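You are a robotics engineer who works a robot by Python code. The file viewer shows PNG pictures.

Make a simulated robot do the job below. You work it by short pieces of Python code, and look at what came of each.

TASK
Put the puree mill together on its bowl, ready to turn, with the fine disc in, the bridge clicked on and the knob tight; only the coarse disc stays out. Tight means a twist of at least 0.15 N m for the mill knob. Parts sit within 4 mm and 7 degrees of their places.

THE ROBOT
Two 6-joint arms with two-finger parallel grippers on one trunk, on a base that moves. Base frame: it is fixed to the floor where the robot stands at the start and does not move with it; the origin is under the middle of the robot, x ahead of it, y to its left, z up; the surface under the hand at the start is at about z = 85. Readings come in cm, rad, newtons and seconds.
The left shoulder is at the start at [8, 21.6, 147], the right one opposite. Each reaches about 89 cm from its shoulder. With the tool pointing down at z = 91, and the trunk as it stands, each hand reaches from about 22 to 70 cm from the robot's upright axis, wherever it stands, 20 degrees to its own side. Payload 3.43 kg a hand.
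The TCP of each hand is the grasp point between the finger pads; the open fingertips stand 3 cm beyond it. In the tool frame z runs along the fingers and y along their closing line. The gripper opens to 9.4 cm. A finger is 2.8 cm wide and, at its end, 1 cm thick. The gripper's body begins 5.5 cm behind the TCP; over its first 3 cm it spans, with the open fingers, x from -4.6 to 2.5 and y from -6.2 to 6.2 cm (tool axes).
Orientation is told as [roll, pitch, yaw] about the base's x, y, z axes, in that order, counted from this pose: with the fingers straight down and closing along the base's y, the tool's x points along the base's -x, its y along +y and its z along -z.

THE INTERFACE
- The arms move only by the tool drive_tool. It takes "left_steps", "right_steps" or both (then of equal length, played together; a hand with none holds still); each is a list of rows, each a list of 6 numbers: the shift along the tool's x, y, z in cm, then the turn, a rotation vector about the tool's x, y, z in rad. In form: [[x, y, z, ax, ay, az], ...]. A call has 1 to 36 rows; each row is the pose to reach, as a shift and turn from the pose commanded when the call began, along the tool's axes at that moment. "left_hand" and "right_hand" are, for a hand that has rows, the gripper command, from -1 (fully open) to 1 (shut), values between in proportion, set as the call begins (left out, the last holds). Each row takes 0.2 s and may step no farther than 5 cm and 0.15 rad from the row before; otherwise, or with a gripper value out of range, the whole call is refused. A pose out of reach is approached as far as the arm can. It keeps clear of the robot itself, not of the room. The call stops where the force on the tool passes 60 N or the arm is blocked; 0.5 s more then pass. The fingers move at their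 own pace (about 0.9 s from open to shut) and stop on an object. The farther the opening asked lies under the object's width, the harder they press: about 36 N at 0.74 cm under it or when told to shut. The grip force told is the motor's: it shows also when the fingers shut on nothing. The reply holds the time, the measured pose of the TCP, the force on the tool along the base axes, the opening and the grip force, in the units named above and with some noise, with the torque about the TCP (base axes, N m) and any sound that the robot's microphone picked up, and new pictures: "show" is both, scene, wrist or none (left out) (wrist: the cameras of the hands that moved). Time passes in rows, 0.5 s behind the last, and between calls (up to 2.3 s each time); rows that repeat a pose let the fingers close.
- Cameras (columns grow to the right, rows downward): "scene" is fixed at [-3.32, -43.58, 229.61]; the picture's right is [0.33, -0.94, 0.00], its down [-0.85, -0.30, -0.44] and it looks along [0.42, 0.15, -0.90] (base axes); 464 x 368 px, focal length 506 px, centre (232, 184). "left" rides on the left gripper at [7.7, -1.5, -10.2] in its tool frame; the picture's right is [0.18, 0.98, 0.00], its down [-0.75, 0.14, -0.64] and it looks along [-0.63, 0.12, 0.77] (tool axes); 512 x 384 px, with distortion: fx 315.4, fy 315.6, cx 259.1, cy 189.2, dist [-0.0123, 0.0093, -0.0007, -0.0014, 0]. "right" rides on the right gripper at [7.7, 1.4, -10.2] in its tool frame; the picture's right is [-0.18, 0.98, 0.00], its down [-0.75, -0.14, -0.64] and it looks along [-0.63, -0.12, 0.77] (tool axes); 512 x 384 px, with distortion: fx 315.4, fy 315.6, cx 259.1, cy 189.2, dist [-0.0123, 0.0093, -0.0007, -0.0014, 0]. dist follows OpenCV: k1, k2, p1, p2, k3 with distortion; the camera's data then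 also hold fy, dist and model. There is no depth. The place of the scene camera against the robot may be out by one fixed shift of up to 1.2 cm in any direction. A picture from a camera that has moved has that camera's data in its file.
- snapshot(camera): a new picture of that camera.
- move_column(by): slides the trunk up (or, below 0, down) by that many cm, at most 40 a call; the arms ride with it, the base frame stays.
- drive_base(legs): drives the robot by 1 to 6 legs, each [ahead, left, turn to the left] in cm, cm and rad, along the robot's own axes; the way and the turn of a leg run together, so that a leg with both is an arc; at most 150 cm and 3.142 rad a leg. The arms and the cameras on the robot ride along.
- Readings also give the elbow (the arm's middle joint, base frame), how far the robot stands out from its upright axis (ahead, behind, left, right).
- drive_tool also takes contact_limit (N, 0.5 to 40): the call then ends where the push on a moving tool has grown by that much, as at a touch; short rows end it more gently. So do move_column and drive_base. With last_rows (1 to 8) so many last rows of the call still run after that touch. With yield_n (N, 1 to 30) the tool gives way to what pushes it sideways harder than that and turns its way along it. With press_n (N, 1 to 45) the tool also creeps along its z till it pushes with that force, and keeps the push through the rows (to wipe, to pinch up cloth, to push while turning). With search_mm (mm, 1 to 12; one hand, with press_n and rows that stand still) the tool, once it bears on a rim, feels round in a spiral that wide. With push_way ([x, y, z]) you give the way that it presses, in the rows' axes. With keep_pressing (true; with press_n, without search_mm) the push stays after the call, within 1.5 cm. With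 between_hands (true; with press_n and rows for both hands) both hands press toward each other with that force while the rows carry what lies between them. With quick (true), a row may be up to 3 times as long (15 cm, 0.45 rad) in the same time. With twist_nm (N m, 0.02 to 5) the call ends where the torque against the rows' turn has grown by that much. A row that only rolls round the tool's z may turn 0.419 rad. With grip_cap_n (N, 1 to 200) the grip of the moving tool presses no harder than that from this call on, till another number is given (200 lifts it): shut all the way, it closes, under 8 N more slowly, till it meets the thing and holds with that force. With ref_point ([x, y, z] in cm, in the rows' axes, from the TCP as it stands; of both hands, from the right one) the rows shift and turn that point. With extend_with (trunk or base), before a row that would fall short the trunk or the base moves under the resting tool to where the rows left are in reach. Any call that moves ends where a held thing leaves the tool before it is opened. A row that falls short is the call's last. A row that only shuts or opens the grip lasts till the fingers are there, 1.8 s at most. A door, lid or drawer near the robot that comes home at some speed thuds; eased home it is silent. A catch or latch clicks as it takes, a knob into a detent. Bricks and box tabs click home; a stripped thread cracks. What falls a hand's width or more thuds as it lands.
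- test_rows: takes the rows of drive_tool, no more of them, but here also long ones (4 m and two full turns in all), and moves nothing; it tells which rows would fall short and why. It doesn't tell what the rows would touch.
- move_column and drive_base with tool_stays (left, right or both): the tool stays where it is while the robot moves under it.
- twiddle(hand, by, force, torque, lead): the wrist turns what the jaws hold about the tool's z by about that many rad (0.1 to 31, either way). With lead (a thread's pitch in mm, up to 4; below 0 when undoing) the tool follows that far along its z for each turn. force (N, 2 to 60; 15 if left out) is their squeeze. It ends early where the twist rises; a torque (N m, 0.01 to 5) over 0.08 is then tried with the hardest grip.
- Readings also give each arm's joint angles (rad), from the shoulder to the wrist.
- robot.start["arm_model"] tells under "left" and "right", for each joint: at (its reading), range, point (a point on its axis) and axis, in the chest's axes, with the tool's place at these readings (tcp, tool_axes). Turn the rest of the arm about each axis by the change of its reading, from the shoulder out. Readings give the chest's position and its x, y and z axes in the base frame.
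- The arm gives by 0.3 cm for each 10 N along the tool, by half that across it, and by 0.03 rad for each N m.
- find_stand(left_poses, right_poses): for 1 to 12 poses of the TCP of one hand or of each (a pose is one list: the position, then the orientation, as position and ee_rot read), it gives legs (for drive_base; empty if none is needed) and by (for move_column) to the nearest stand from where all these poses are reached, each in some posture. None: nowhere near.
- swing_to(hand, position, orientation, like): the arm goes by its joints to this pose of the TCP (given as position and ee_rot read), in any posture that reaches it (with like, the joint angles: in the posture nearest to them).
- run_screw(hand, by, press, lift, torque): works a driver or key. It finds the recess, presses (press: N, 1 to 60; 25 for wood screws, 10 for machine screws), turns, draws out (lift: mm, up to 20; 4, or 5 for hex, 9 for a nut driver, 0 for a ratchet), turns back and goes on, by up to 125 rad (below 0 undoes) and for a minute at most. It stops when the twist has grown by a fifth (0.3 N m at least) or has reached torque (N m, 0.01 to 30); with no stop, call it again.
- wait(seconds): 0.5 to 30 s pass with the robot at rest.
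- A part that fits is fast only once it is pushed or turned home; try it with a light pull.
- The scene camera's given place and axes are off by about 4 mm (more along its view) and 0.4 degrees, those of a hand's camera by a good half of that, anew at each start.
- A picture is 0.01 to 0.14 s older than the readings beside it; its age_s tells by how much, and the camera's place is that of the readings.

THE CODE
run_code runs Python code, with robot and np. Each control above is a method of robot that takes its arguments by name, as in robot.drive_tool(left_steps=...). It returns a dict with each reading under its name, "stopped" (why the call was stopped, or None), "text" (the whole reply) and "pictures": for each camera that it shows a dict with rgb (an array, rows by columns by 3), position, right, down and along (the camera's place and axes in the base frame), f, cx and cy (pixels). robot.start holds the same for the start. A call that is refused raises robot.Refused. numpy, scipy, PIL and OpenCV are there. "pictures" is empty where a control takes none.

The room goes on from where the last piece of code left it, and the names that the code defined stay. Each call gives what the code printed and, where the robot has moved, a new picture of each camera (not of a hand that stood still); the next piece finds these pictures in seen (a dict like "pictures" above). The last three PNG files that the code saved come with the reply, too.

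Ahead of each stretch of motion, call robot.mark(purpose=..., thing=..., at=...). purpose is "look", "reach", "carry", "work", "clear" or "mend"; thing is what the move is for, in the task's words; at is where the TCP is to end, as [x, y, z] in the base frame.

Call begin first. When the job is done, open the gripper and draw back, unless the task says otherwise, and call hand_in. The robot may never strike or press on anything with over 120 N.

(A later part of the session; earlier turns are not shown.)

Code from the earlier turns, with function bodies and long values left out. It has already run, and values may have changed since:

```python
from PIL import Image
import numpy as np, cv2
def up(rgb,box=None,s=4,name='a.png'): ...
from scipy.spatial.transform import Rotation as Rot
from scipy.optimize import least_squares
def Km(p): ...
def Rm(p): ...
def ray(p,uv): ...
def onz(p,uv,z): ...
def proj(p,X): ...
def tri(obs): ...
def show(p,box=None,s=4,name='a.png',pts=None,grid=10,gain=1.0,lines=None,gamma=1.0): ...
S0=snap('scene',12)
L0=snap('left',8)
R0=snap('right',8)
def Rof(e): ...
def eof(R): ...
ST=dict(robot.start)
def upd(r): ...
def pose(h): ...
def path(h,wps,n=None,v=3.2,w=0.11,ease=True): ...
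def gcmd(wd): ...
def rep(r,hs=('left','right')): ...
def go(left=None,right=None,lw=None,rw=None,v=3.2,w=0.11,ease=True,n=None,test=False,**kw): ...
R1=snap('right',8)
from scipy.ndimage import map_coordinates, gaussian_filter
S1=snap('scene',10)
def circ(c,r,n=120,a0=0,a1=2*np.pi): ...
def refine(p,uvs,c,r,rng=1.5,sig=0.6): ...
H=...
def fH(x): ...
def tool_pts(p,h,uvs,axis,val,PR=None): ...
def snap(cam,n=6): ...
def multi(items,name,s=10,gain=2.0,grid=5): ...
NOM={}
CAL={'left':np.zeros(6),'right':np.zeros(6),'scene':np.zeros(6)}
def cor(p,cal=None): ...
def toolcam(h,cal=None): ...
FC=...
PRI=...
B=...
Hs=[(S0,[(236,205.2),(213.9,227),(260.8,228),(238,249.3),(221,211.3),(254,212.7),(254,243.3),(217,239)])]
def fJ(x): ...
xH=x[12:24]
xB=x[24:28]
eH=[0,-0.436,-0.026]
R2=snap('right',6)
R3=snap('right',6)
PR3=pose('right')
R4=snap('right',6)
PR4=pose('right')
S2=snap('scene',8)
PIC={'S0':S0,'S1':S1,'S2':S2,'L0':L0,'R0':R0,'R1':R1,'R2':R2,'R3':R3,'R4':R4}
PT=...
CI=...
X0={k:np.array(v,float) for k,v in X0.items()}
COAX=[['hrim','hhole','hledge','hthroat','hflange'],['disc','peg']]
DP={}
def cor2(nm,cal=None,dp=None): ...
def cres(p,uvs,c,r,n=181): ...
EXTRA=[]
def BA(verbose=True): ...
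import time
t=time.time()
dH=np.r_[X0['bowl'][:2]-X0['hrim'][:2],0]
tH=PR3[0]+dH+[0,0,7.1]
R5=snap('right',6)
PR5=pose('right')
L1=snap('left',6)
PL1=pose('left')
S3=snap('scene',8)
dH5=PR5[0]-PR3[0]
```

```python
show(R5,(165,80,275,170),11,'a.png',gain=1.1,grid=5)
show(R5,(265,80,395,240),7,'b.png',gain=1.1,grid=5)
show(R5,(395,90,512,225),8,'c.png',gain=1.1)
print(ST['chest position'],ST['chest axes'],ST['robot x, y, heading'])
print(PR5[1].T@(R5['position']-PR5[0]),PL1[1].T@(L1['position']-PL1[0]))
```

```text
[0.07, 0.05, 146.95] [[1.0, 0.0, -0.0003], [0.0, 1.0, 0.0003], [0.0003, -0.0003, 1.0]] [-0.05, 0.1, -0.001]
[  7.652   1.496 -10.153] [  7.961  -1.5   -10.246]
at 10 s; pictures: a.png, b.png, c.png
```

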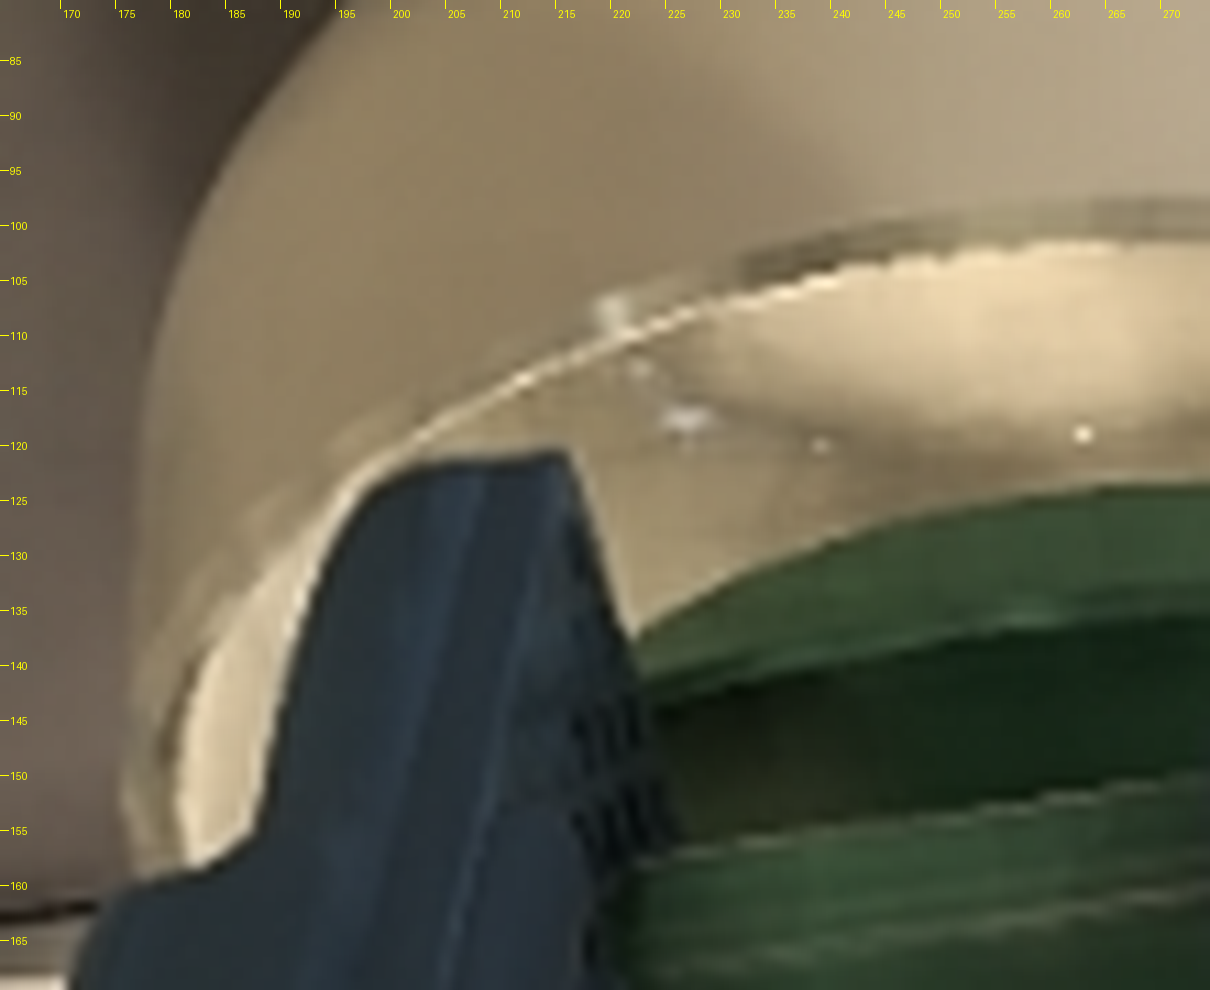

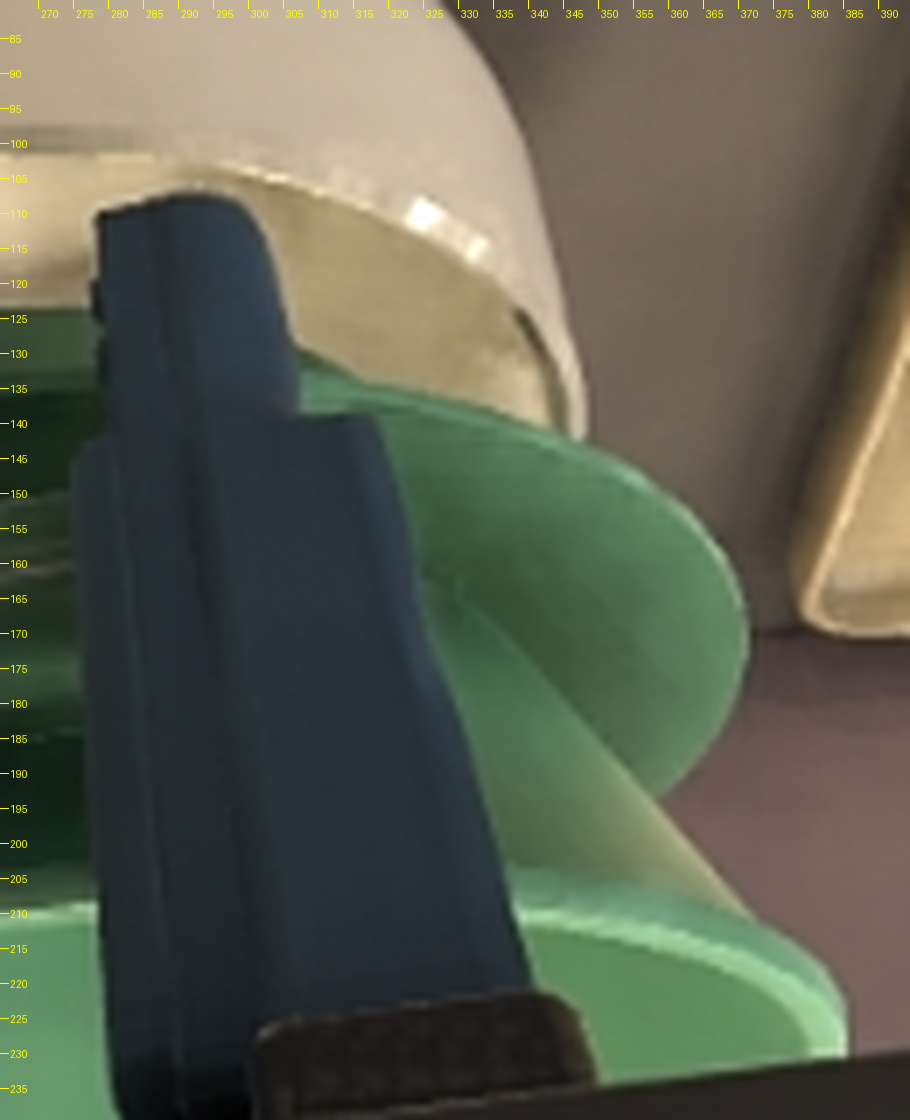

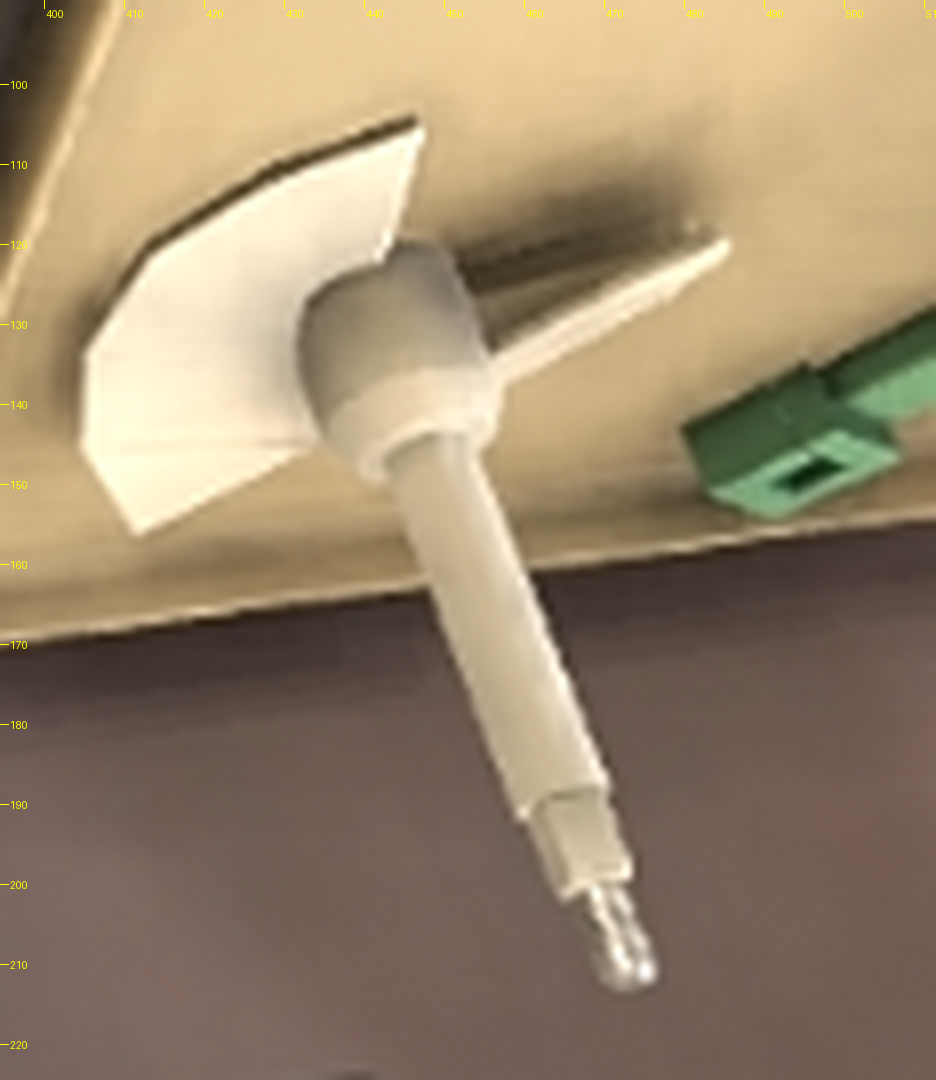

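```python
c5=cor(R5)
bo=[(175.5,150),(186,127),(205,113),(232,103),(250,99),(268,97.3),(325,108),(340,119),(348.3,138)]
bi=[(180.3,150),(195,124.5),(215,112.5),(240,104.3),(265,101.3),(305,105.5),(325,114),(340,127),(344.3,138)]
for rb in (6.2,6.25,6.3):
    s=least_squares(lambda x:np.r_[cres(c5,bo,x[:3],rb),cres(c5,bi,x[:3],x[3])],[52.6,-50.9,91.7,6.0]);print(rb,s.x,np.round(s.fun,1))
print('hopper pred',X0['hrim'][:3]+dH5, X0['hflange'][:3]+dH5)
hf=[(371.3,171),(363,152.5),(345,141),(362,191),(230,141.7),(250,138),(270,135.6)];hr=[(385.5,229),(375,215),(355,206.5)]
s=least_squares(lambda x:np.r_[cres(c5,hf,x[:3],6.83),cres(c5,hr,x[:3]+[0,0,3.88],6.8)],X0['hflange'][:3]+dH5);print(s.x,np.round(s.fun,1));hx=s.x
sp=[(223,137),(240,128.7),(265,123.5),(310,129)]
for dz in (1.5,2.0,2.55):
    s=least_squares(lambda x:cres(c5,sp,hx-[0,0,dz],x[0]),[5.]);print(dz,s.x,np.round(s.fun,1))
c3=cor(S3)
u=refine(c3,proj(c3,circ(X0['hrim'][:3]+dH5+[-.25,0,0],6.8,14,-2.4,1.7)),X0['hrim'][:3]+dH5,6.8,rng=0.8)
s=least_squares(lambda x:cres(c3,u,[x[0],x[1],X0['hrim'][2]+dH5[2]],x[2]),[52.6,-50.9,6.8]);print('scene hopper',s.x,np.round(s.fun,1))
c1=cor(S1)
u=refine(c1,proj(c1,circ(X0['bowl'][:3],6.29,14,-2.4,1.2)),X0['bowl'][:3],6.29,rng=0.8)
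s=least_squares(lambda x:cres(c1,u,[x[0],x[1],X0['bowl'][2]],x[2]),[52.6,-50.9,6.3]);print('scene bowl',s.x,np.round(s.fun,1))
```

```text
6.2 [ 52.886 -50.987  91.808   5.888] [-0.2  0.2  0.2 -0.4 -0.1  0.1  0.2  0.1 -0.2 -0.3  0.3  0.2  0.3 -0.  -0.3 -0.7  0.   0.5]
6.25 [ 53.045 -51.008  91.71    5.936] [-0.2  0.2  0.2 -0.4 -0.1  0.1  0.2  0.1 -0.2 -0.3  0.3  0.2  0.3 -0.  -0.3 -0.7  0.   0.5]
6.3 [ 53.204 -51.03   91.612   5.983] [-0.2  0.2  0.2 -0.4 -0.1  0.1  0.2  0.1 -0.2 -0.3  0.3  0.2  0.3 -0.  -0.3 -0.7  0.   0.5]
hopper pred [ 52.538 -50.84   98.844] [ 52.543 -50.846  94.967]
[ 53.254 -50.618  94.569] [-0.5  0.5  1.5  0.2  0.4 -0.6 -0.9 -0.1 -1.4  0.7]
1.5 [5.659] [-0.9  1.3  1.8 -2. ]
2.0 [5.065] [-0.4  0.9  1.  -1.4]
2.55 [4.447] [ 0.3  0.3 -0.1 -0.5]
scene hopper [ 52.306 -50.628   6.781] [-0.1  0.   0.1  0.1  0.3 -0.2 -0.4  0.4 -0.9  0.5  0.1  0.2 -0.  -0.2]
scene bowl [ 52.568 -50.916   6.261] [-0.1  0.2  0.1 -0.2  0.  -0.  -0.1 -0.  -0.1 -0.1  0.3  0.1 -0.  -0.1]
at 10 s; pictures: none, as the robot has not moved
```

```python
print('cam shift vs tcp shift',R5['position']-R3['position'],dH5)
t2=PR5[0]+[0.32,-0.24,0]
robot.mark(purpose='carry',thing='mill body (hopper)',at=[t2[0],t2[1],95.2])
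p0,R=pose('right')
W=[(t2[0],t2[1],97.5),(t2[0],t2[1],96.7),(t2[0],t2[1],96.1)]+[(t2[0],t2[1],z) for z in np.arange(95.8,94.5,-0.2)]
rows=[list(R.T@(np.array(w)-p0))+[0,0,0] for w in W]
r=upd(robot.drive_tool(right_steps=rows,contact_limit=3)); rep(r,('right',))
R6=snap('right',6);PR6=pose('right');S4=snap('scene',8)
show(R6,(130,40,420,260),4,'a.png',gain=1.3)
show(S4,(285,195,365,275),12,'b.png',grid=5,lines=[proj(cor(S4),circ([52.568,-50.916,95.85],6.78))])
```

```text
cam shift vs tcp shift [  3.92 -24.71   7.03] [  3.91 -24.72   7.17]
t 12.1 stopped: stopped in row 5 (right hand): the force on the tool changed by as much as was asked; the commanded pose now lies on the row's line, as far along as the tool got
right [44.4, -50.56, 96.0] [-0.003, -0.439, -0.025] F [0.4, 0.0, -0.9] T [0.03, 0.06, -0.02] w 2.69 35.9
  | right joints allow a turn about the tool's z of: [3.665, -2.094]
  | stopped in row 5 (right hand): the force on the tool changed by as much as was asked; the commanded pose now lies on the row's line, as far along as the tool got
at 12 s; pictures: scene, right, a.png, b.png
```

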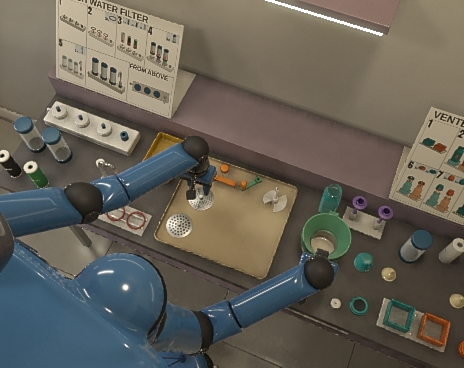

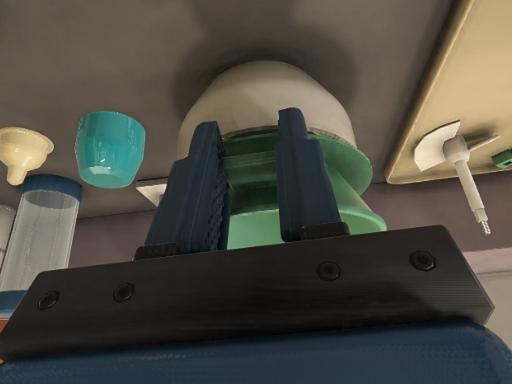

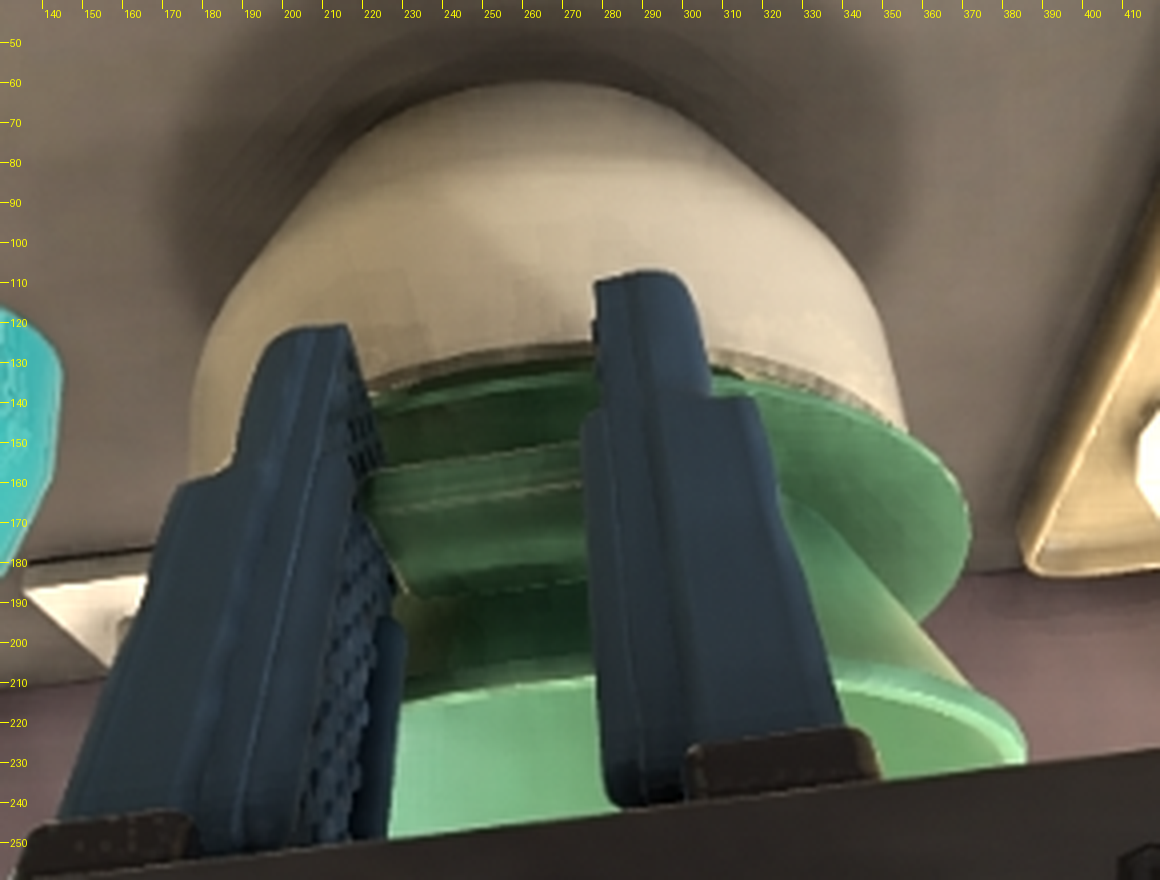

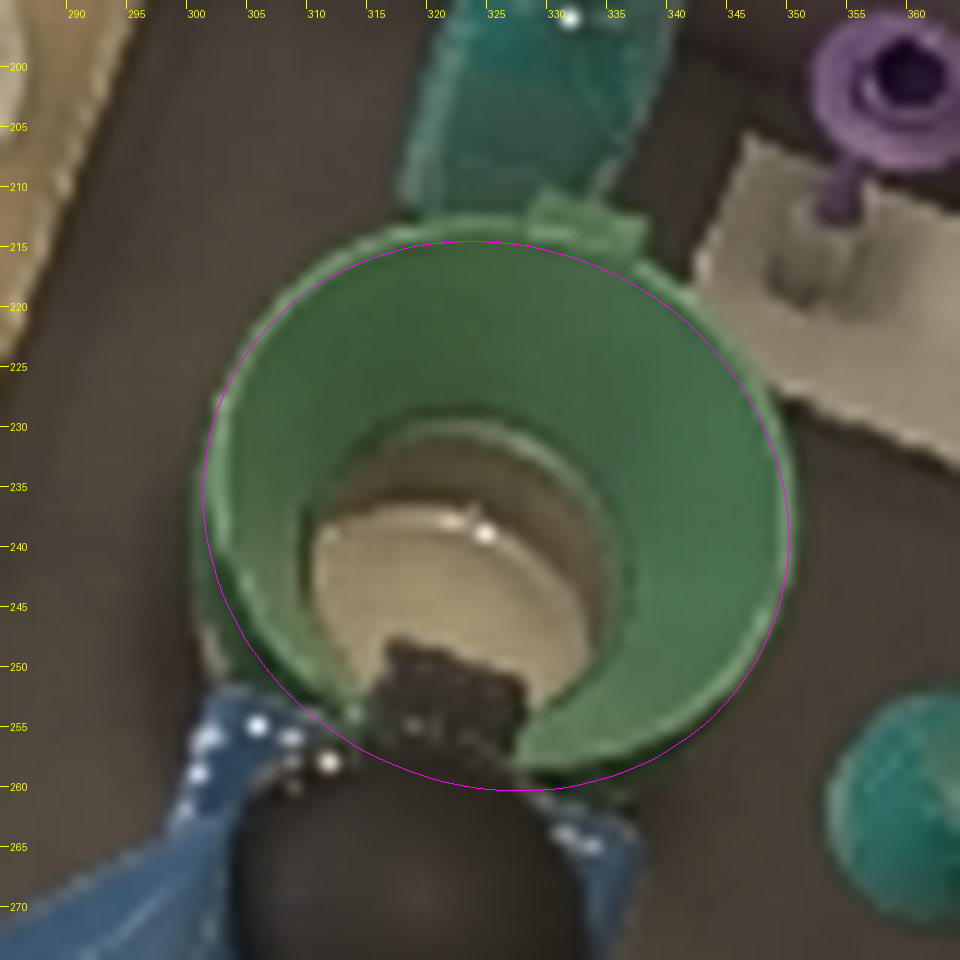

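```python
c4=cor(S4); zr=X0['hrim'][2]+PR6[0][2]-PR3[0][2]
u=refine(c4,proj(c4,circ([52.75,-50.85,zr],6.78,16,-2.2,1.7)),[52.75,-50.85,zr],6.78,rng=0.8)
s=least_squares(lambda x:cres(c4,u,[x[0],x[1],zr],x[2]),[52.6,-50.9,6.8]);print('scene hopper',zr,s.x,np.round(s.fun,1))
print('cam shift',R6['position']-R5['position'],PR6[0]-PR5[0])
c6=cor(R6)
show(R6,(165,100,380,200),6,'a.png',gain=1.6,lines=[proj(c6,circ([53.045,-51.008,91.71],6.25))])
show(R6,(165,100,380,200),6,'b.png',gain=2.2)
r=upd(robot.wait(seconds=0.5)) if False else None
```

```text
scene hopper 96.6341906425596 [ 52.711 -50.847   6.798] [-0.   0.1 -0.1  0.1  0.2  0.2 -0.6  0.6 -0.5 -0.7  0.6  0.3  0.3 -0.  -0.2 -0.2]
cam shift [ 0.28 -0.24 -2.28] [ 0.32 -0.15 -2.21]
at 12 s; pictures: a.png, b.png
```

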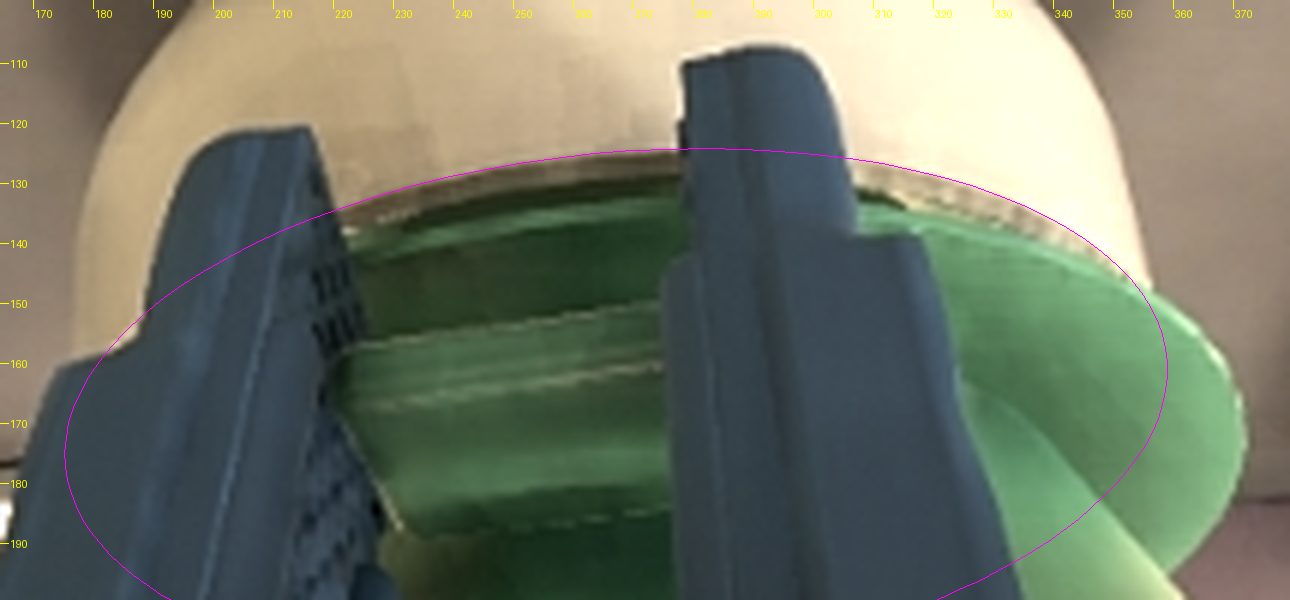

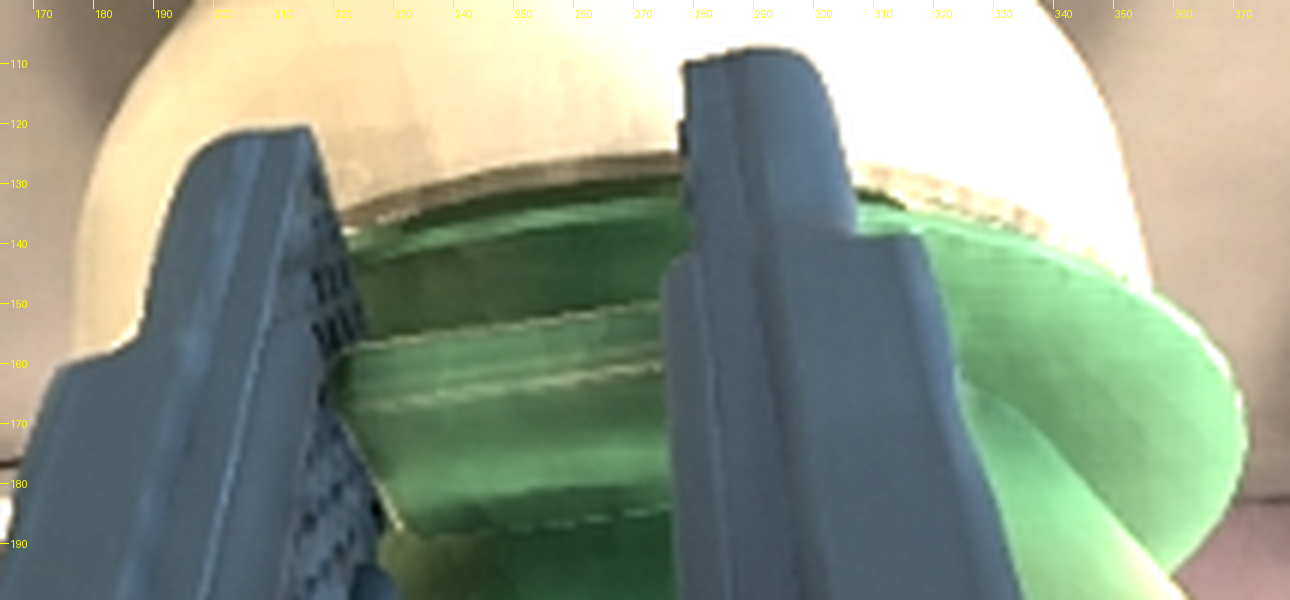

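```python
def edge_at(p,u0,d,rng=5):
    img=np.asarray(p['rgb'],float); s=np.arange(-rng,rng,.05); d=np.array(d,float)/np.linalg.norm(d); t=np.array([-d[1],d[0]]); prof=0
    for o in (-1,0,1):
        q=np.array(u0)+o*t+s[:,None]*d; prof=prof+np.array([map_coordinates(gaussian_filter(img[:,:,k],.6),[q[:,1],q[:,0]],order=3) for k in range(3)])
    g=np.linalg.norm(np.gradient(prof,axis=1),axis=0); return round(float(s[np.argmax(g)]),2)
for nm,p in (('R3',R3),('R4',R4),('R5',R5),('R6',R6)):
    print(nm,edge_at(p,(371,171),(1,0),3),edge_at(p,(363,190),(1,1),3),edge_at(p,(250,211.5),(0,1),2),edge_at(p,(350,213),(0,1),2),edge_at(p,(250,155),(0,1),2.5),edge_at(p,(365,201),(1,-1),3))
show(R5,(290,120,400,240),5,'/tmp/1.png',gain=1.5);show(R6,(290,120,400,240),5,'/tmp/2.png',gain=1.5)
o=Image.new('RGB',(1100,600));o.paste(Image.open('/tmp/1.png'),(0,0));o.paste(Image.open('/tmp/2.png'),(550,0));o.save('a.png')
import os;os.remove('/tmp/1.png');os.remove('/tmp/2.png')
```

```text
R3 -0.2 -0.4 0.2 0.4 -1.7 -1.25
R4 0.15 -0.2 0.15 0.4 -1.65 -0.8
R5 0.5 -0.2 0.25 0.35 -1.65 -0.75
R6 1.3 1.3 0.25 0.65 -1.7 -1.05
at 12 s; pictures: a.png
```

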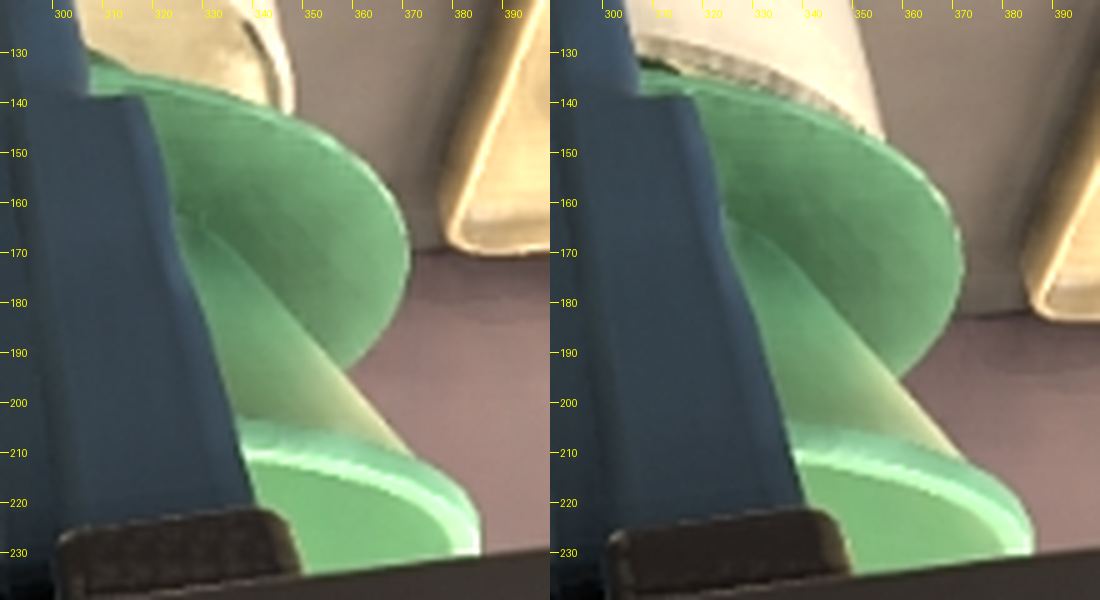

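```python
def lower(h,xy,zs,cl=3,R=None,**kw):
    p0,R0_=pose(h); rv=[0,0,0] if R is None else list(Rot.from_matrix(R0_.T@R).as_rotvec())
    rows=[list(R0_.T@(np.array([xy[0],xy[1],z])-p0))+rv for z in zs]
    r=upd(robot.drive_tool(**{h+'_steps':rows},contact_limit=cl,**kw)); rep(r,(h,)); return r
robot.mark(purpose='carry',thing='mill body (hopper)',at=[44.2,-50.63,95.2])
r=lower('right',(44.2,-50.63),np.arange(96.0,94.7,-0.15),cl=4)
R7=snap('right',6);PR7=pose('right');S5=snap('scene',8)
for nm,p in (('R6',R6),('R7',R7)):
    print(nm,edge_at(p,(371,171),(1,0),3),edge_at(p,(363,190),(1,1),5),edge_at(p,(250,211.5),(0,1),2),edge_at(p,(350,213),(0,1),2),edge_at(p,(250,155),(0,1),2.5),edge_at(p,(365,201),(1,-1),3))
show(R7,(165,90,400,240),5,'a.png',gain=1.8)
show(S5,(285,195,365,275),12,'b.png',grid=5,lines=[proj(cor(S5),circ([52.568,-50.916,95.85],6.78))])
```

```text
t 14.3 stopped: stopped in row 8 (right hand): the force on the tool changed by as much as was asked; the commanded pose now lies on the row's line, as far along as the tool got
right [44.11, -50.65, 95.14] [-0.001, -0.44, -0.026] F [0.1, 0.3, 0.7] T [-0.08, 0.0, -0.02] w 2.69 36.3
  | right joints allow a turn about the tool's z of: [3.665, -2.094]
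  | stopped in row 8 (right hand): the force on the tool changed by as much as was asked; the commanded pose now lies on the row's line, as far along as the tool got
R6 1.3 1.3 0.25 0.65 -1.7 -1.05
R7 1.45 1.3 0.2 0.65 -1.8 -1.05
at 14 s; pictures: scene, right, a.png, b.png
```

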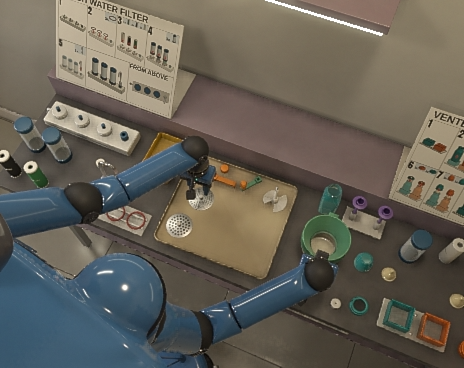

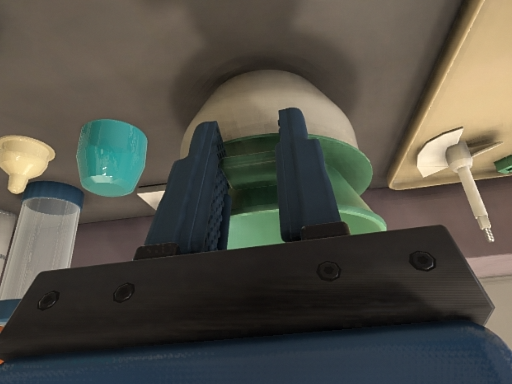

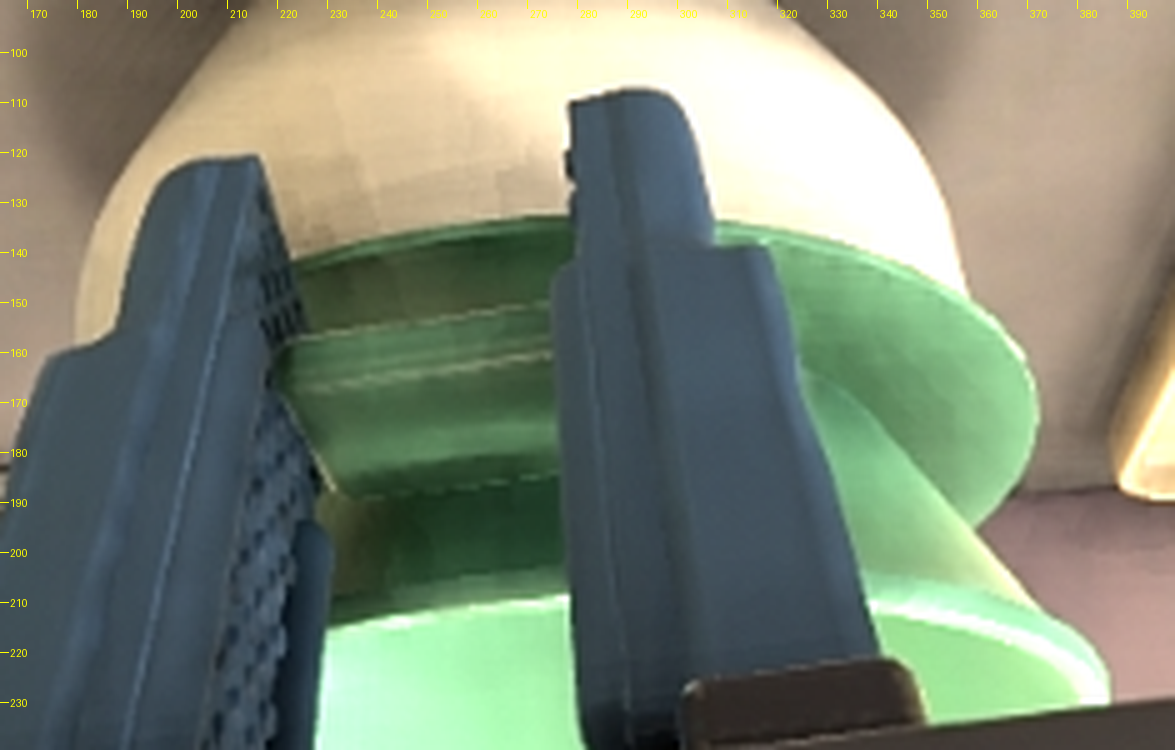

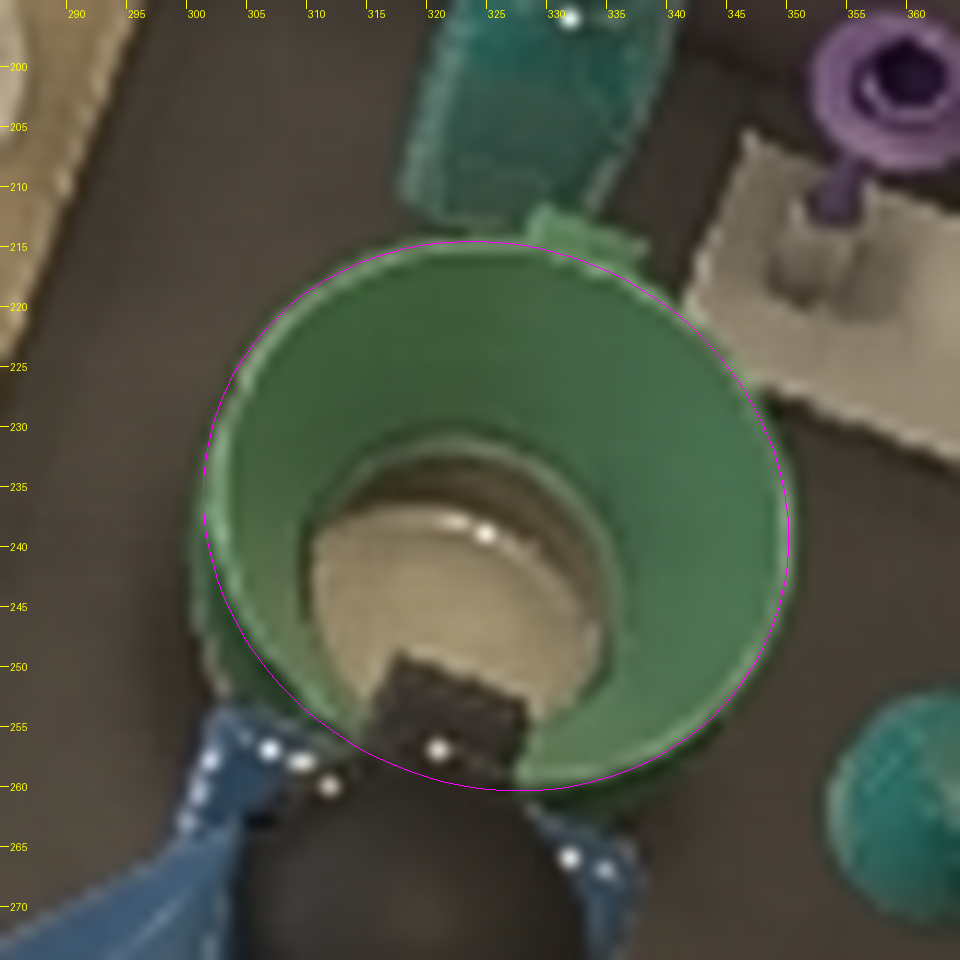

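```python
AM=robot.start['arm_model']
def fk(h,q):
    m=AM[h]; T=np.eye(4); pts=[]
    for i in range(7):
        a=np.array(m['axis'][i],float); p=np.array(m['point'][i],float); pts.append((T@np.r_[p,1])[:3])
        if np.linalg.norm(a)<.5: continue
        R=Rot.from_rotvec(a/np.linalg.norm(a)*(q[i]-m['at'][i])).as_matrix(); A=np.eye(4);A[:3,:3]=R;A[:3,3]=p-R@p; T=T@A
    return (T@np.r_[m['tcp'],1])[:3],T[:3,:3]@np.array(m['tool_axes']).T,pts
def ik(h,P,e,chest,q0=None):
    R=np.array(e) if np.shape(e)==(3,3) else Rof(e); idx=[0,1,3,4,5,6]; q0=np.array(q0 if q0 is not None else ST[h+'_joint angles'],float)
    def f(x):
        q=np.zeros(7);q[idx]=x;p,Rr,_=fk(h,q); return np.r_[p+chest-np.array(P),20*Rot.from_matrix(Rr.T@R).as_rotvec()]
    s=least_squares(f,q0[idx]); q=np.zeros(7);q[idx]=s.x; rg=np.array(AM[h]['range'])
    return q,round(float(np.abs(s.fun).max()),2),round(float(np.minimum(q-rg[:,0],rg[:,1]-q)[idx].min()),2),fk(h,q)[2][3]+chest
for h in ('left','right'):
    p,R,_=fk(h,ST[h+'_joint angles']); print(h,p+ST['chest position'],eof(R),ST[h+'_position'],ST[h+'_ee_rot'])
for ch in ([0,0,147],[5,-15,147],[10,-30,147]):
    print(ch,ik('right',[42,-61.5,101],[0,-0.45,0.75],np.array(ch)))
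ch=np.array([10,-30,147])
for P,e in (([52.6,-50.9,93.5],[0,0,0]),([52.6,-50.9,108],[0,0,0]),([66.4,-41.3,102],[0,0,0]),([64.3,-12.8,89],[0,0,-1.57]),([68,-15,88.5],[0,0,0]),([68,-26,88.5],[0,0,-.65]),([62.8,-33.5,95],[0,0,0]),([62.8,-33.5,106],[0,0,0]),([64.3,-12.8,103],[0,0,-1.57]),([68,-15,105],[0,0,0])):
    print(P,ik('left',P,e,ch))
cl1=cor(L1)
u=refine(cl1,[(190,70),(196,45),(215,20.5),(250,8.8),(285,17),(308,40),(318,70),(312,100),(280,129.5),(255,136),(225,130)],X0['disc'][:3],4.0,rng=1.2)
for z in (85.2,85.4):
    s=least_squares(lambda x:cres(cl1,u,[x[0],x[1],z],x[2]),[56.4,-11.3,4]);print(z,s.x,np.round(s.fun,1))
print(onz(cl1,(254.3,92.3),87.0),tri([(cor(L0),(216.6,21.2)),(cl1,(254.3,92.3))]))
print(PL1[0],L1['position']-PL1[1]@NOM['left'][0])
```

```text
left [ 56.217 -11.092  95.048] [ 0.002  0.003 -0.   ] [56.23, -11.29, 95.02] [0.0, 0.003, 0.0]
right [ 44.191 -50.597  95.308] [-0.002 -0.438 -0.028] [44.11, -50.65, 95.14] [-0.001, -0.44, -0.026]
[0, 0, 147] (array([ 1.032,  0.536,  0.   ,  1.204,  0.454, -1.815, -1.687]), 0.0, 0.19, array([ 19.099, -40.169, 117.749]))
[5, -15, 147] (array([ 0.943,  0.103,  0.   ,  1.84 ,  0.485, -1.957, -1.511]), 0.0, 0.05, array([ 17.318, -42.54 , 111.349]))
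[10, -30, 147] (array([ 0.741, -0.3  ,  0.   ,  2.245,  0.471, -1.872, -1.333]), 0.0, 0.14, array([ 12.674, -46.699, 111.304]))
[52.6, -50.9, 93.5] (array([-0.887,  0.589,  0.   ,  0.942,  0.   , -1.531,  0.887]), 0.0, 0.48, array([ 32.64 , -26.421, 118.953]))
[52.6, -50.9, 108] (array([-0.887,  0.62 ,  0.   ,  1.346,  0.   , -1.966,  0.887]), 0.0, 0.04, array([ 33.18 , -27.082, 119.682]))
[66.4, -41.3, 102] (array([-0.596,  0.715,  0.   ,  0.984,  0.   , -1.699,  0.597]), 0.0, 0.31, array([ 39.948, -23.346, 122.097]))
[64.3, -12.8, 89] (array([-0.094,  0.318,  0.   ,  1.235, -0.   , -1.553, -1.476]), 0.0, 0.45, array([ 32.758,  -9.824, 113.758]))
[68, -15, 88.5] (array([-0.131,  0.456,  0.   ,  1.006, -0.   , -1.462,  0.131]), 0.0, 0.54, array([ 37.096, -10.942, 116.12 ]))
[68, -26, 88.5] (array([-0.338,  0.562,  0.   ,  0.828, -0.   , -1.391, -0.312]), 0.0, 0.62, array([ 39.149, -15.866, 118.332]))
[62.8, -33.5, 95] (array([-0.51 ,  0.46 ,  0.   ,  1.205,  0.   , -1.665,  0.51 ]), 0.0, 0.34, array([ 34.902, -17.898, 116.19 ]))
[62.8, -33.5, 106] (array([-0.51 ,  0.506,  0.   ,  1.479,  0.   , -1.985,  0.51 ]), 0.0, 0.02, array([ 36.124, -18.581, 117.117]))
[64.3, -12.8, 103] (array([-0.094,  0.351,  0.   ,  1.629, -0.   , -1.98 , -1.476]), 0.0, 0.03, array([ 33.832,  -9.926, 114.261]))
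[68, -15, 105] (array([-0.131,  0.473,  0.   ,  1.501, -0.   , -1.974,  0.131]), 0.0, 0.03, array([ 37.599, -11.008, 116.442]))
85.2 [ 56.282 -11.209   4.007] [-0.5  0.1  0.2 -0.3  0.1  0.4 -0.1 -0.3 -0.3  0.2  0.4]
85.4 [ 56.206 -11.22    3.967] [-0.5  0.1  0.2 -0.3  0.1  0.4 -0.1 -0.3 -0.3  0.2  0.4]
[ 56.271 -11.183  87.   ] (array([ 56.359, -11.249,  86.939]), [array([ 0.9, -0.5]), array([-1.4,  0.8])])
[ 56.25 -11.34  95.  ] [ 56.128 -11.172  95.028]
at 14 s; pictures: none, as the robot has not moved
```

```python
for nm,u in (('R4',[(421.5,99),(424,95.5),(429,93.5),(433,93.8)]),('R2',[(442.5,180.5),(447,177.5),(454,175.8)])):
    c=cor2(nm); s=least_squares(lambda x:cres(c,u,[X0['peg'][0],X0['peg'][1],x[0]],0.6),[85.7]); print(nm,s.x,s.fun)
print('peg r',np.linalg.norm(onz(cl1,(244.6,83),86.3)-onz(cl1,(263.4,83),86.3))/2)
def ctcp(p):
    h=p['cam']; R=Rm(p).T@NOM[h][1]; return np.array(p['position'])-R@NOM[h][0],R
print(ctcp(L1)[0],eof(ctcp(L1)[1]))
```

```text
R4 [85.412] [-0.471  0.225  0.151 -0.041]
R2 [85.359] [-0.249  0.002  0.214]
peg r 0.5632712107026357
[ 56.122 -11.185  95.021] [-0.002  0.003  0.001]
at 14 s; pictures: none, as the robot has not moved
```

```python
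def go(left=None,right=None,lw=None,rw=None,v=3.2,w=0.11,ease=True,n=None,test=False,hold=0,tail=0,**kw):
    a={}
    if left is not None: a['left']=path('left',left,n=n,v=v,w=w,ease=ease)
    if right is not None: a['right']=path('right',right,n=n,v=v,w=w,ease=ease)
    N=max(len(x) for x in a.values())
    for h,wp in (('left',left),('right',right)):
        if h in a and len(a[h])<N: a[h]=path(h,wp,n=N,v=v,w=w,ease=ease)
    args={h+'_steps':[[0.]*6]*hold+x+[x[-1]]*tail for h,x in a.items()}
    if test:
        r=robot.test_rows(**args); print(N,'rows:',r['text']); return r
    if lw is not None: args['left_hand']=gcmd(lw)
    if rw is not None: args['right_hand']=gcmd(rw)
    r=upd(robot.drive_tool(**args,**kw)); rep(r,tuple(a)); return r
p0,R=pose('right')
robot.mark(purpose='clear',thing='mill body (hopper)',at=[42,-61.5,101])
r=go(right=[(p0-4.5*R[:,2],R),([42,-61.5,101],[0,-0.45,0.75])],rw=9.4,hold=3,v=2.2,w=0.12)
pl,Rl=pose('left'); tgt=pl+np.array([56.25,-11.2,88.75])-ctcp(L1)[0]
robot.mark(purpose='reach',thing='fine disc',at=tgt.tolist())
r=go(left=[(tgt,[0,0,0])],v=1.4,lw=2.6)
L2=snap('left',6);R8=snap('right',6);S6=snap('scene',8)
show(L2,(150,20,380,230),5,'a.png',gain=1.2)
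print(ctcp(L2)[0],onz(cor(L2),(256,140),87))
```

```text
t 18.5 stopped: None
right [42.22, -61.68, 100.95] [0.008, -0.456, 0.754] F [0.3, 0.2, -0.6] T [-0.03, 0.0, -0.02] w 9.38 0.2
  | right joints allow a turn about the tool's z of: [4.538, -1.222]
t 20.0 stopped: None
left [56.18, -11.17, 90.68] [0.0, 0.003, 0.0] F [0.0, -0.5, 1.3] T [0.01, -0.02, -0.01] w 2.55 0.1
  | left hand out of reach, approached as far as the arm can: row 5 (row 5: the arm is stretched; short by 1.2 cm and 0.0 rad)
  | left joints allow a turn about the tool's z of: [3.491, -2.269]
[ 56.309 -11.048  90.655] [ 57.036 -10.809  87.   ]
at 20 s; pictures: scene, right, left, a.png
```

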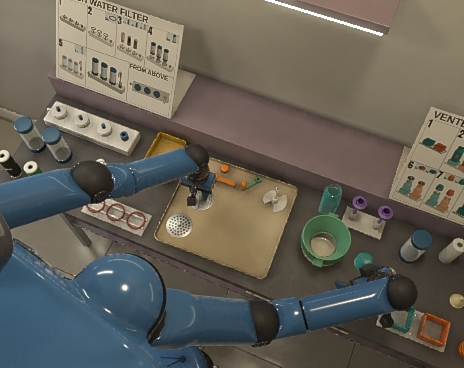

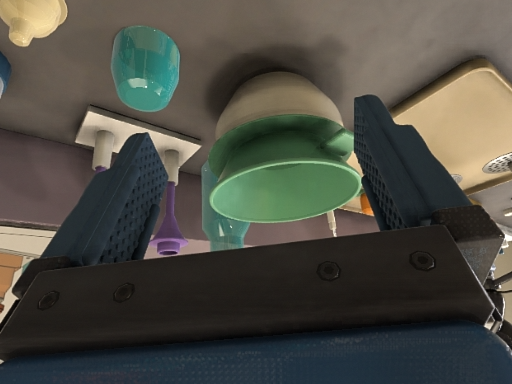

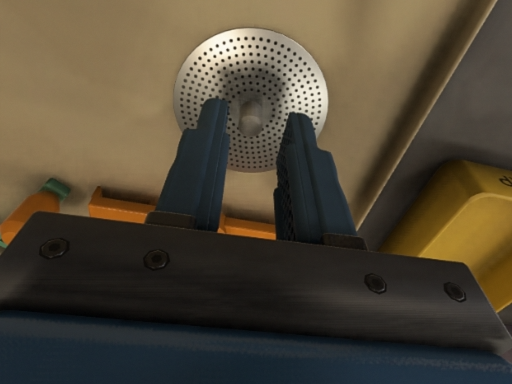

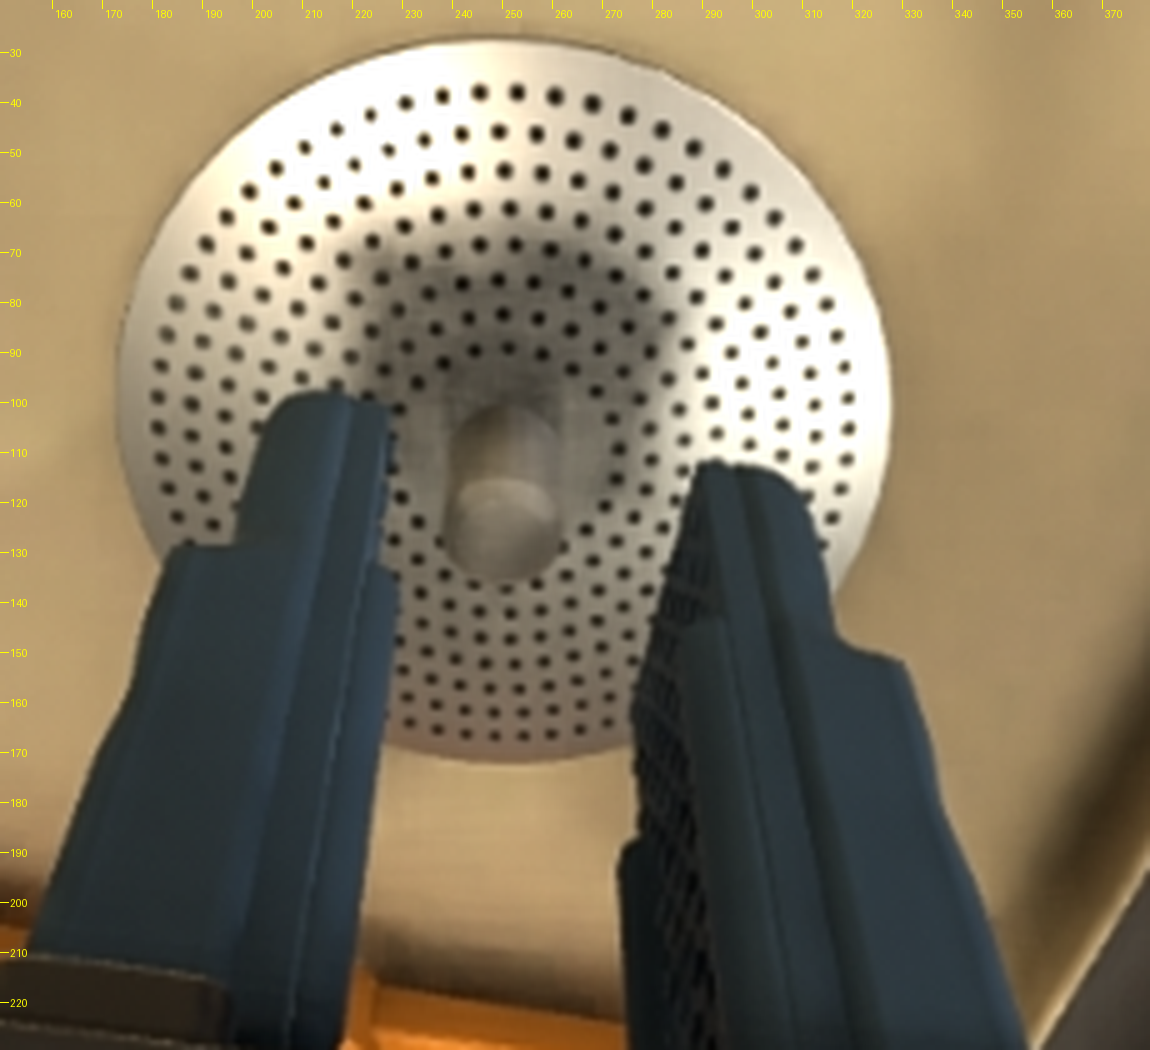

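```python
print(ST['trunk travel left (down, up)'],ST['chest position'])
robot.mark(purpose='reach',thing='fine disc',at=[56.25,-11.2,90.7])
r=upd(robot.drive_base(legs=[[10,-30,0]],tool_stays='both')); rep(r); print(r['robot x, y, heading'],r['chest position'],r['left_joint angles'],r['right_joint angles'])
L3=snap('left',6);R9=snap('right',6);S7=snap('scene',6)
show(L3,(150,20,380,230),5,'a.png',gain=1.2)
```

```text
[-80.1, 3.9] [-0.05, 0.1, 146.8]
t 21.1 stopped: None
left [56.26, -11.03, 90.71] [0.0, 0.003, 0.0] F [-0.2, -0.5, 0.2] T [0.01, -0.02, -0.01] w 2.55 0.0
right [42.2, -61.63, 100.92] [0.008, -0.455, 0.751] F [-0.2, -0.1, -0.1] T [0.03, 0.01, 0.03] w 9.38 0.2
  | cut short: leg 1
[-0.01, -0.38, -0.001] [0.02, -0.36, 146.8] [-0.592, 1.002, 0.0, 0.038, 0.0, -1.044, 0.592] [1.03, 0.539, 0.0, 1.204, 0.457, -1.826, -1.684]
at 21 s; pictures: scene, a.png
```

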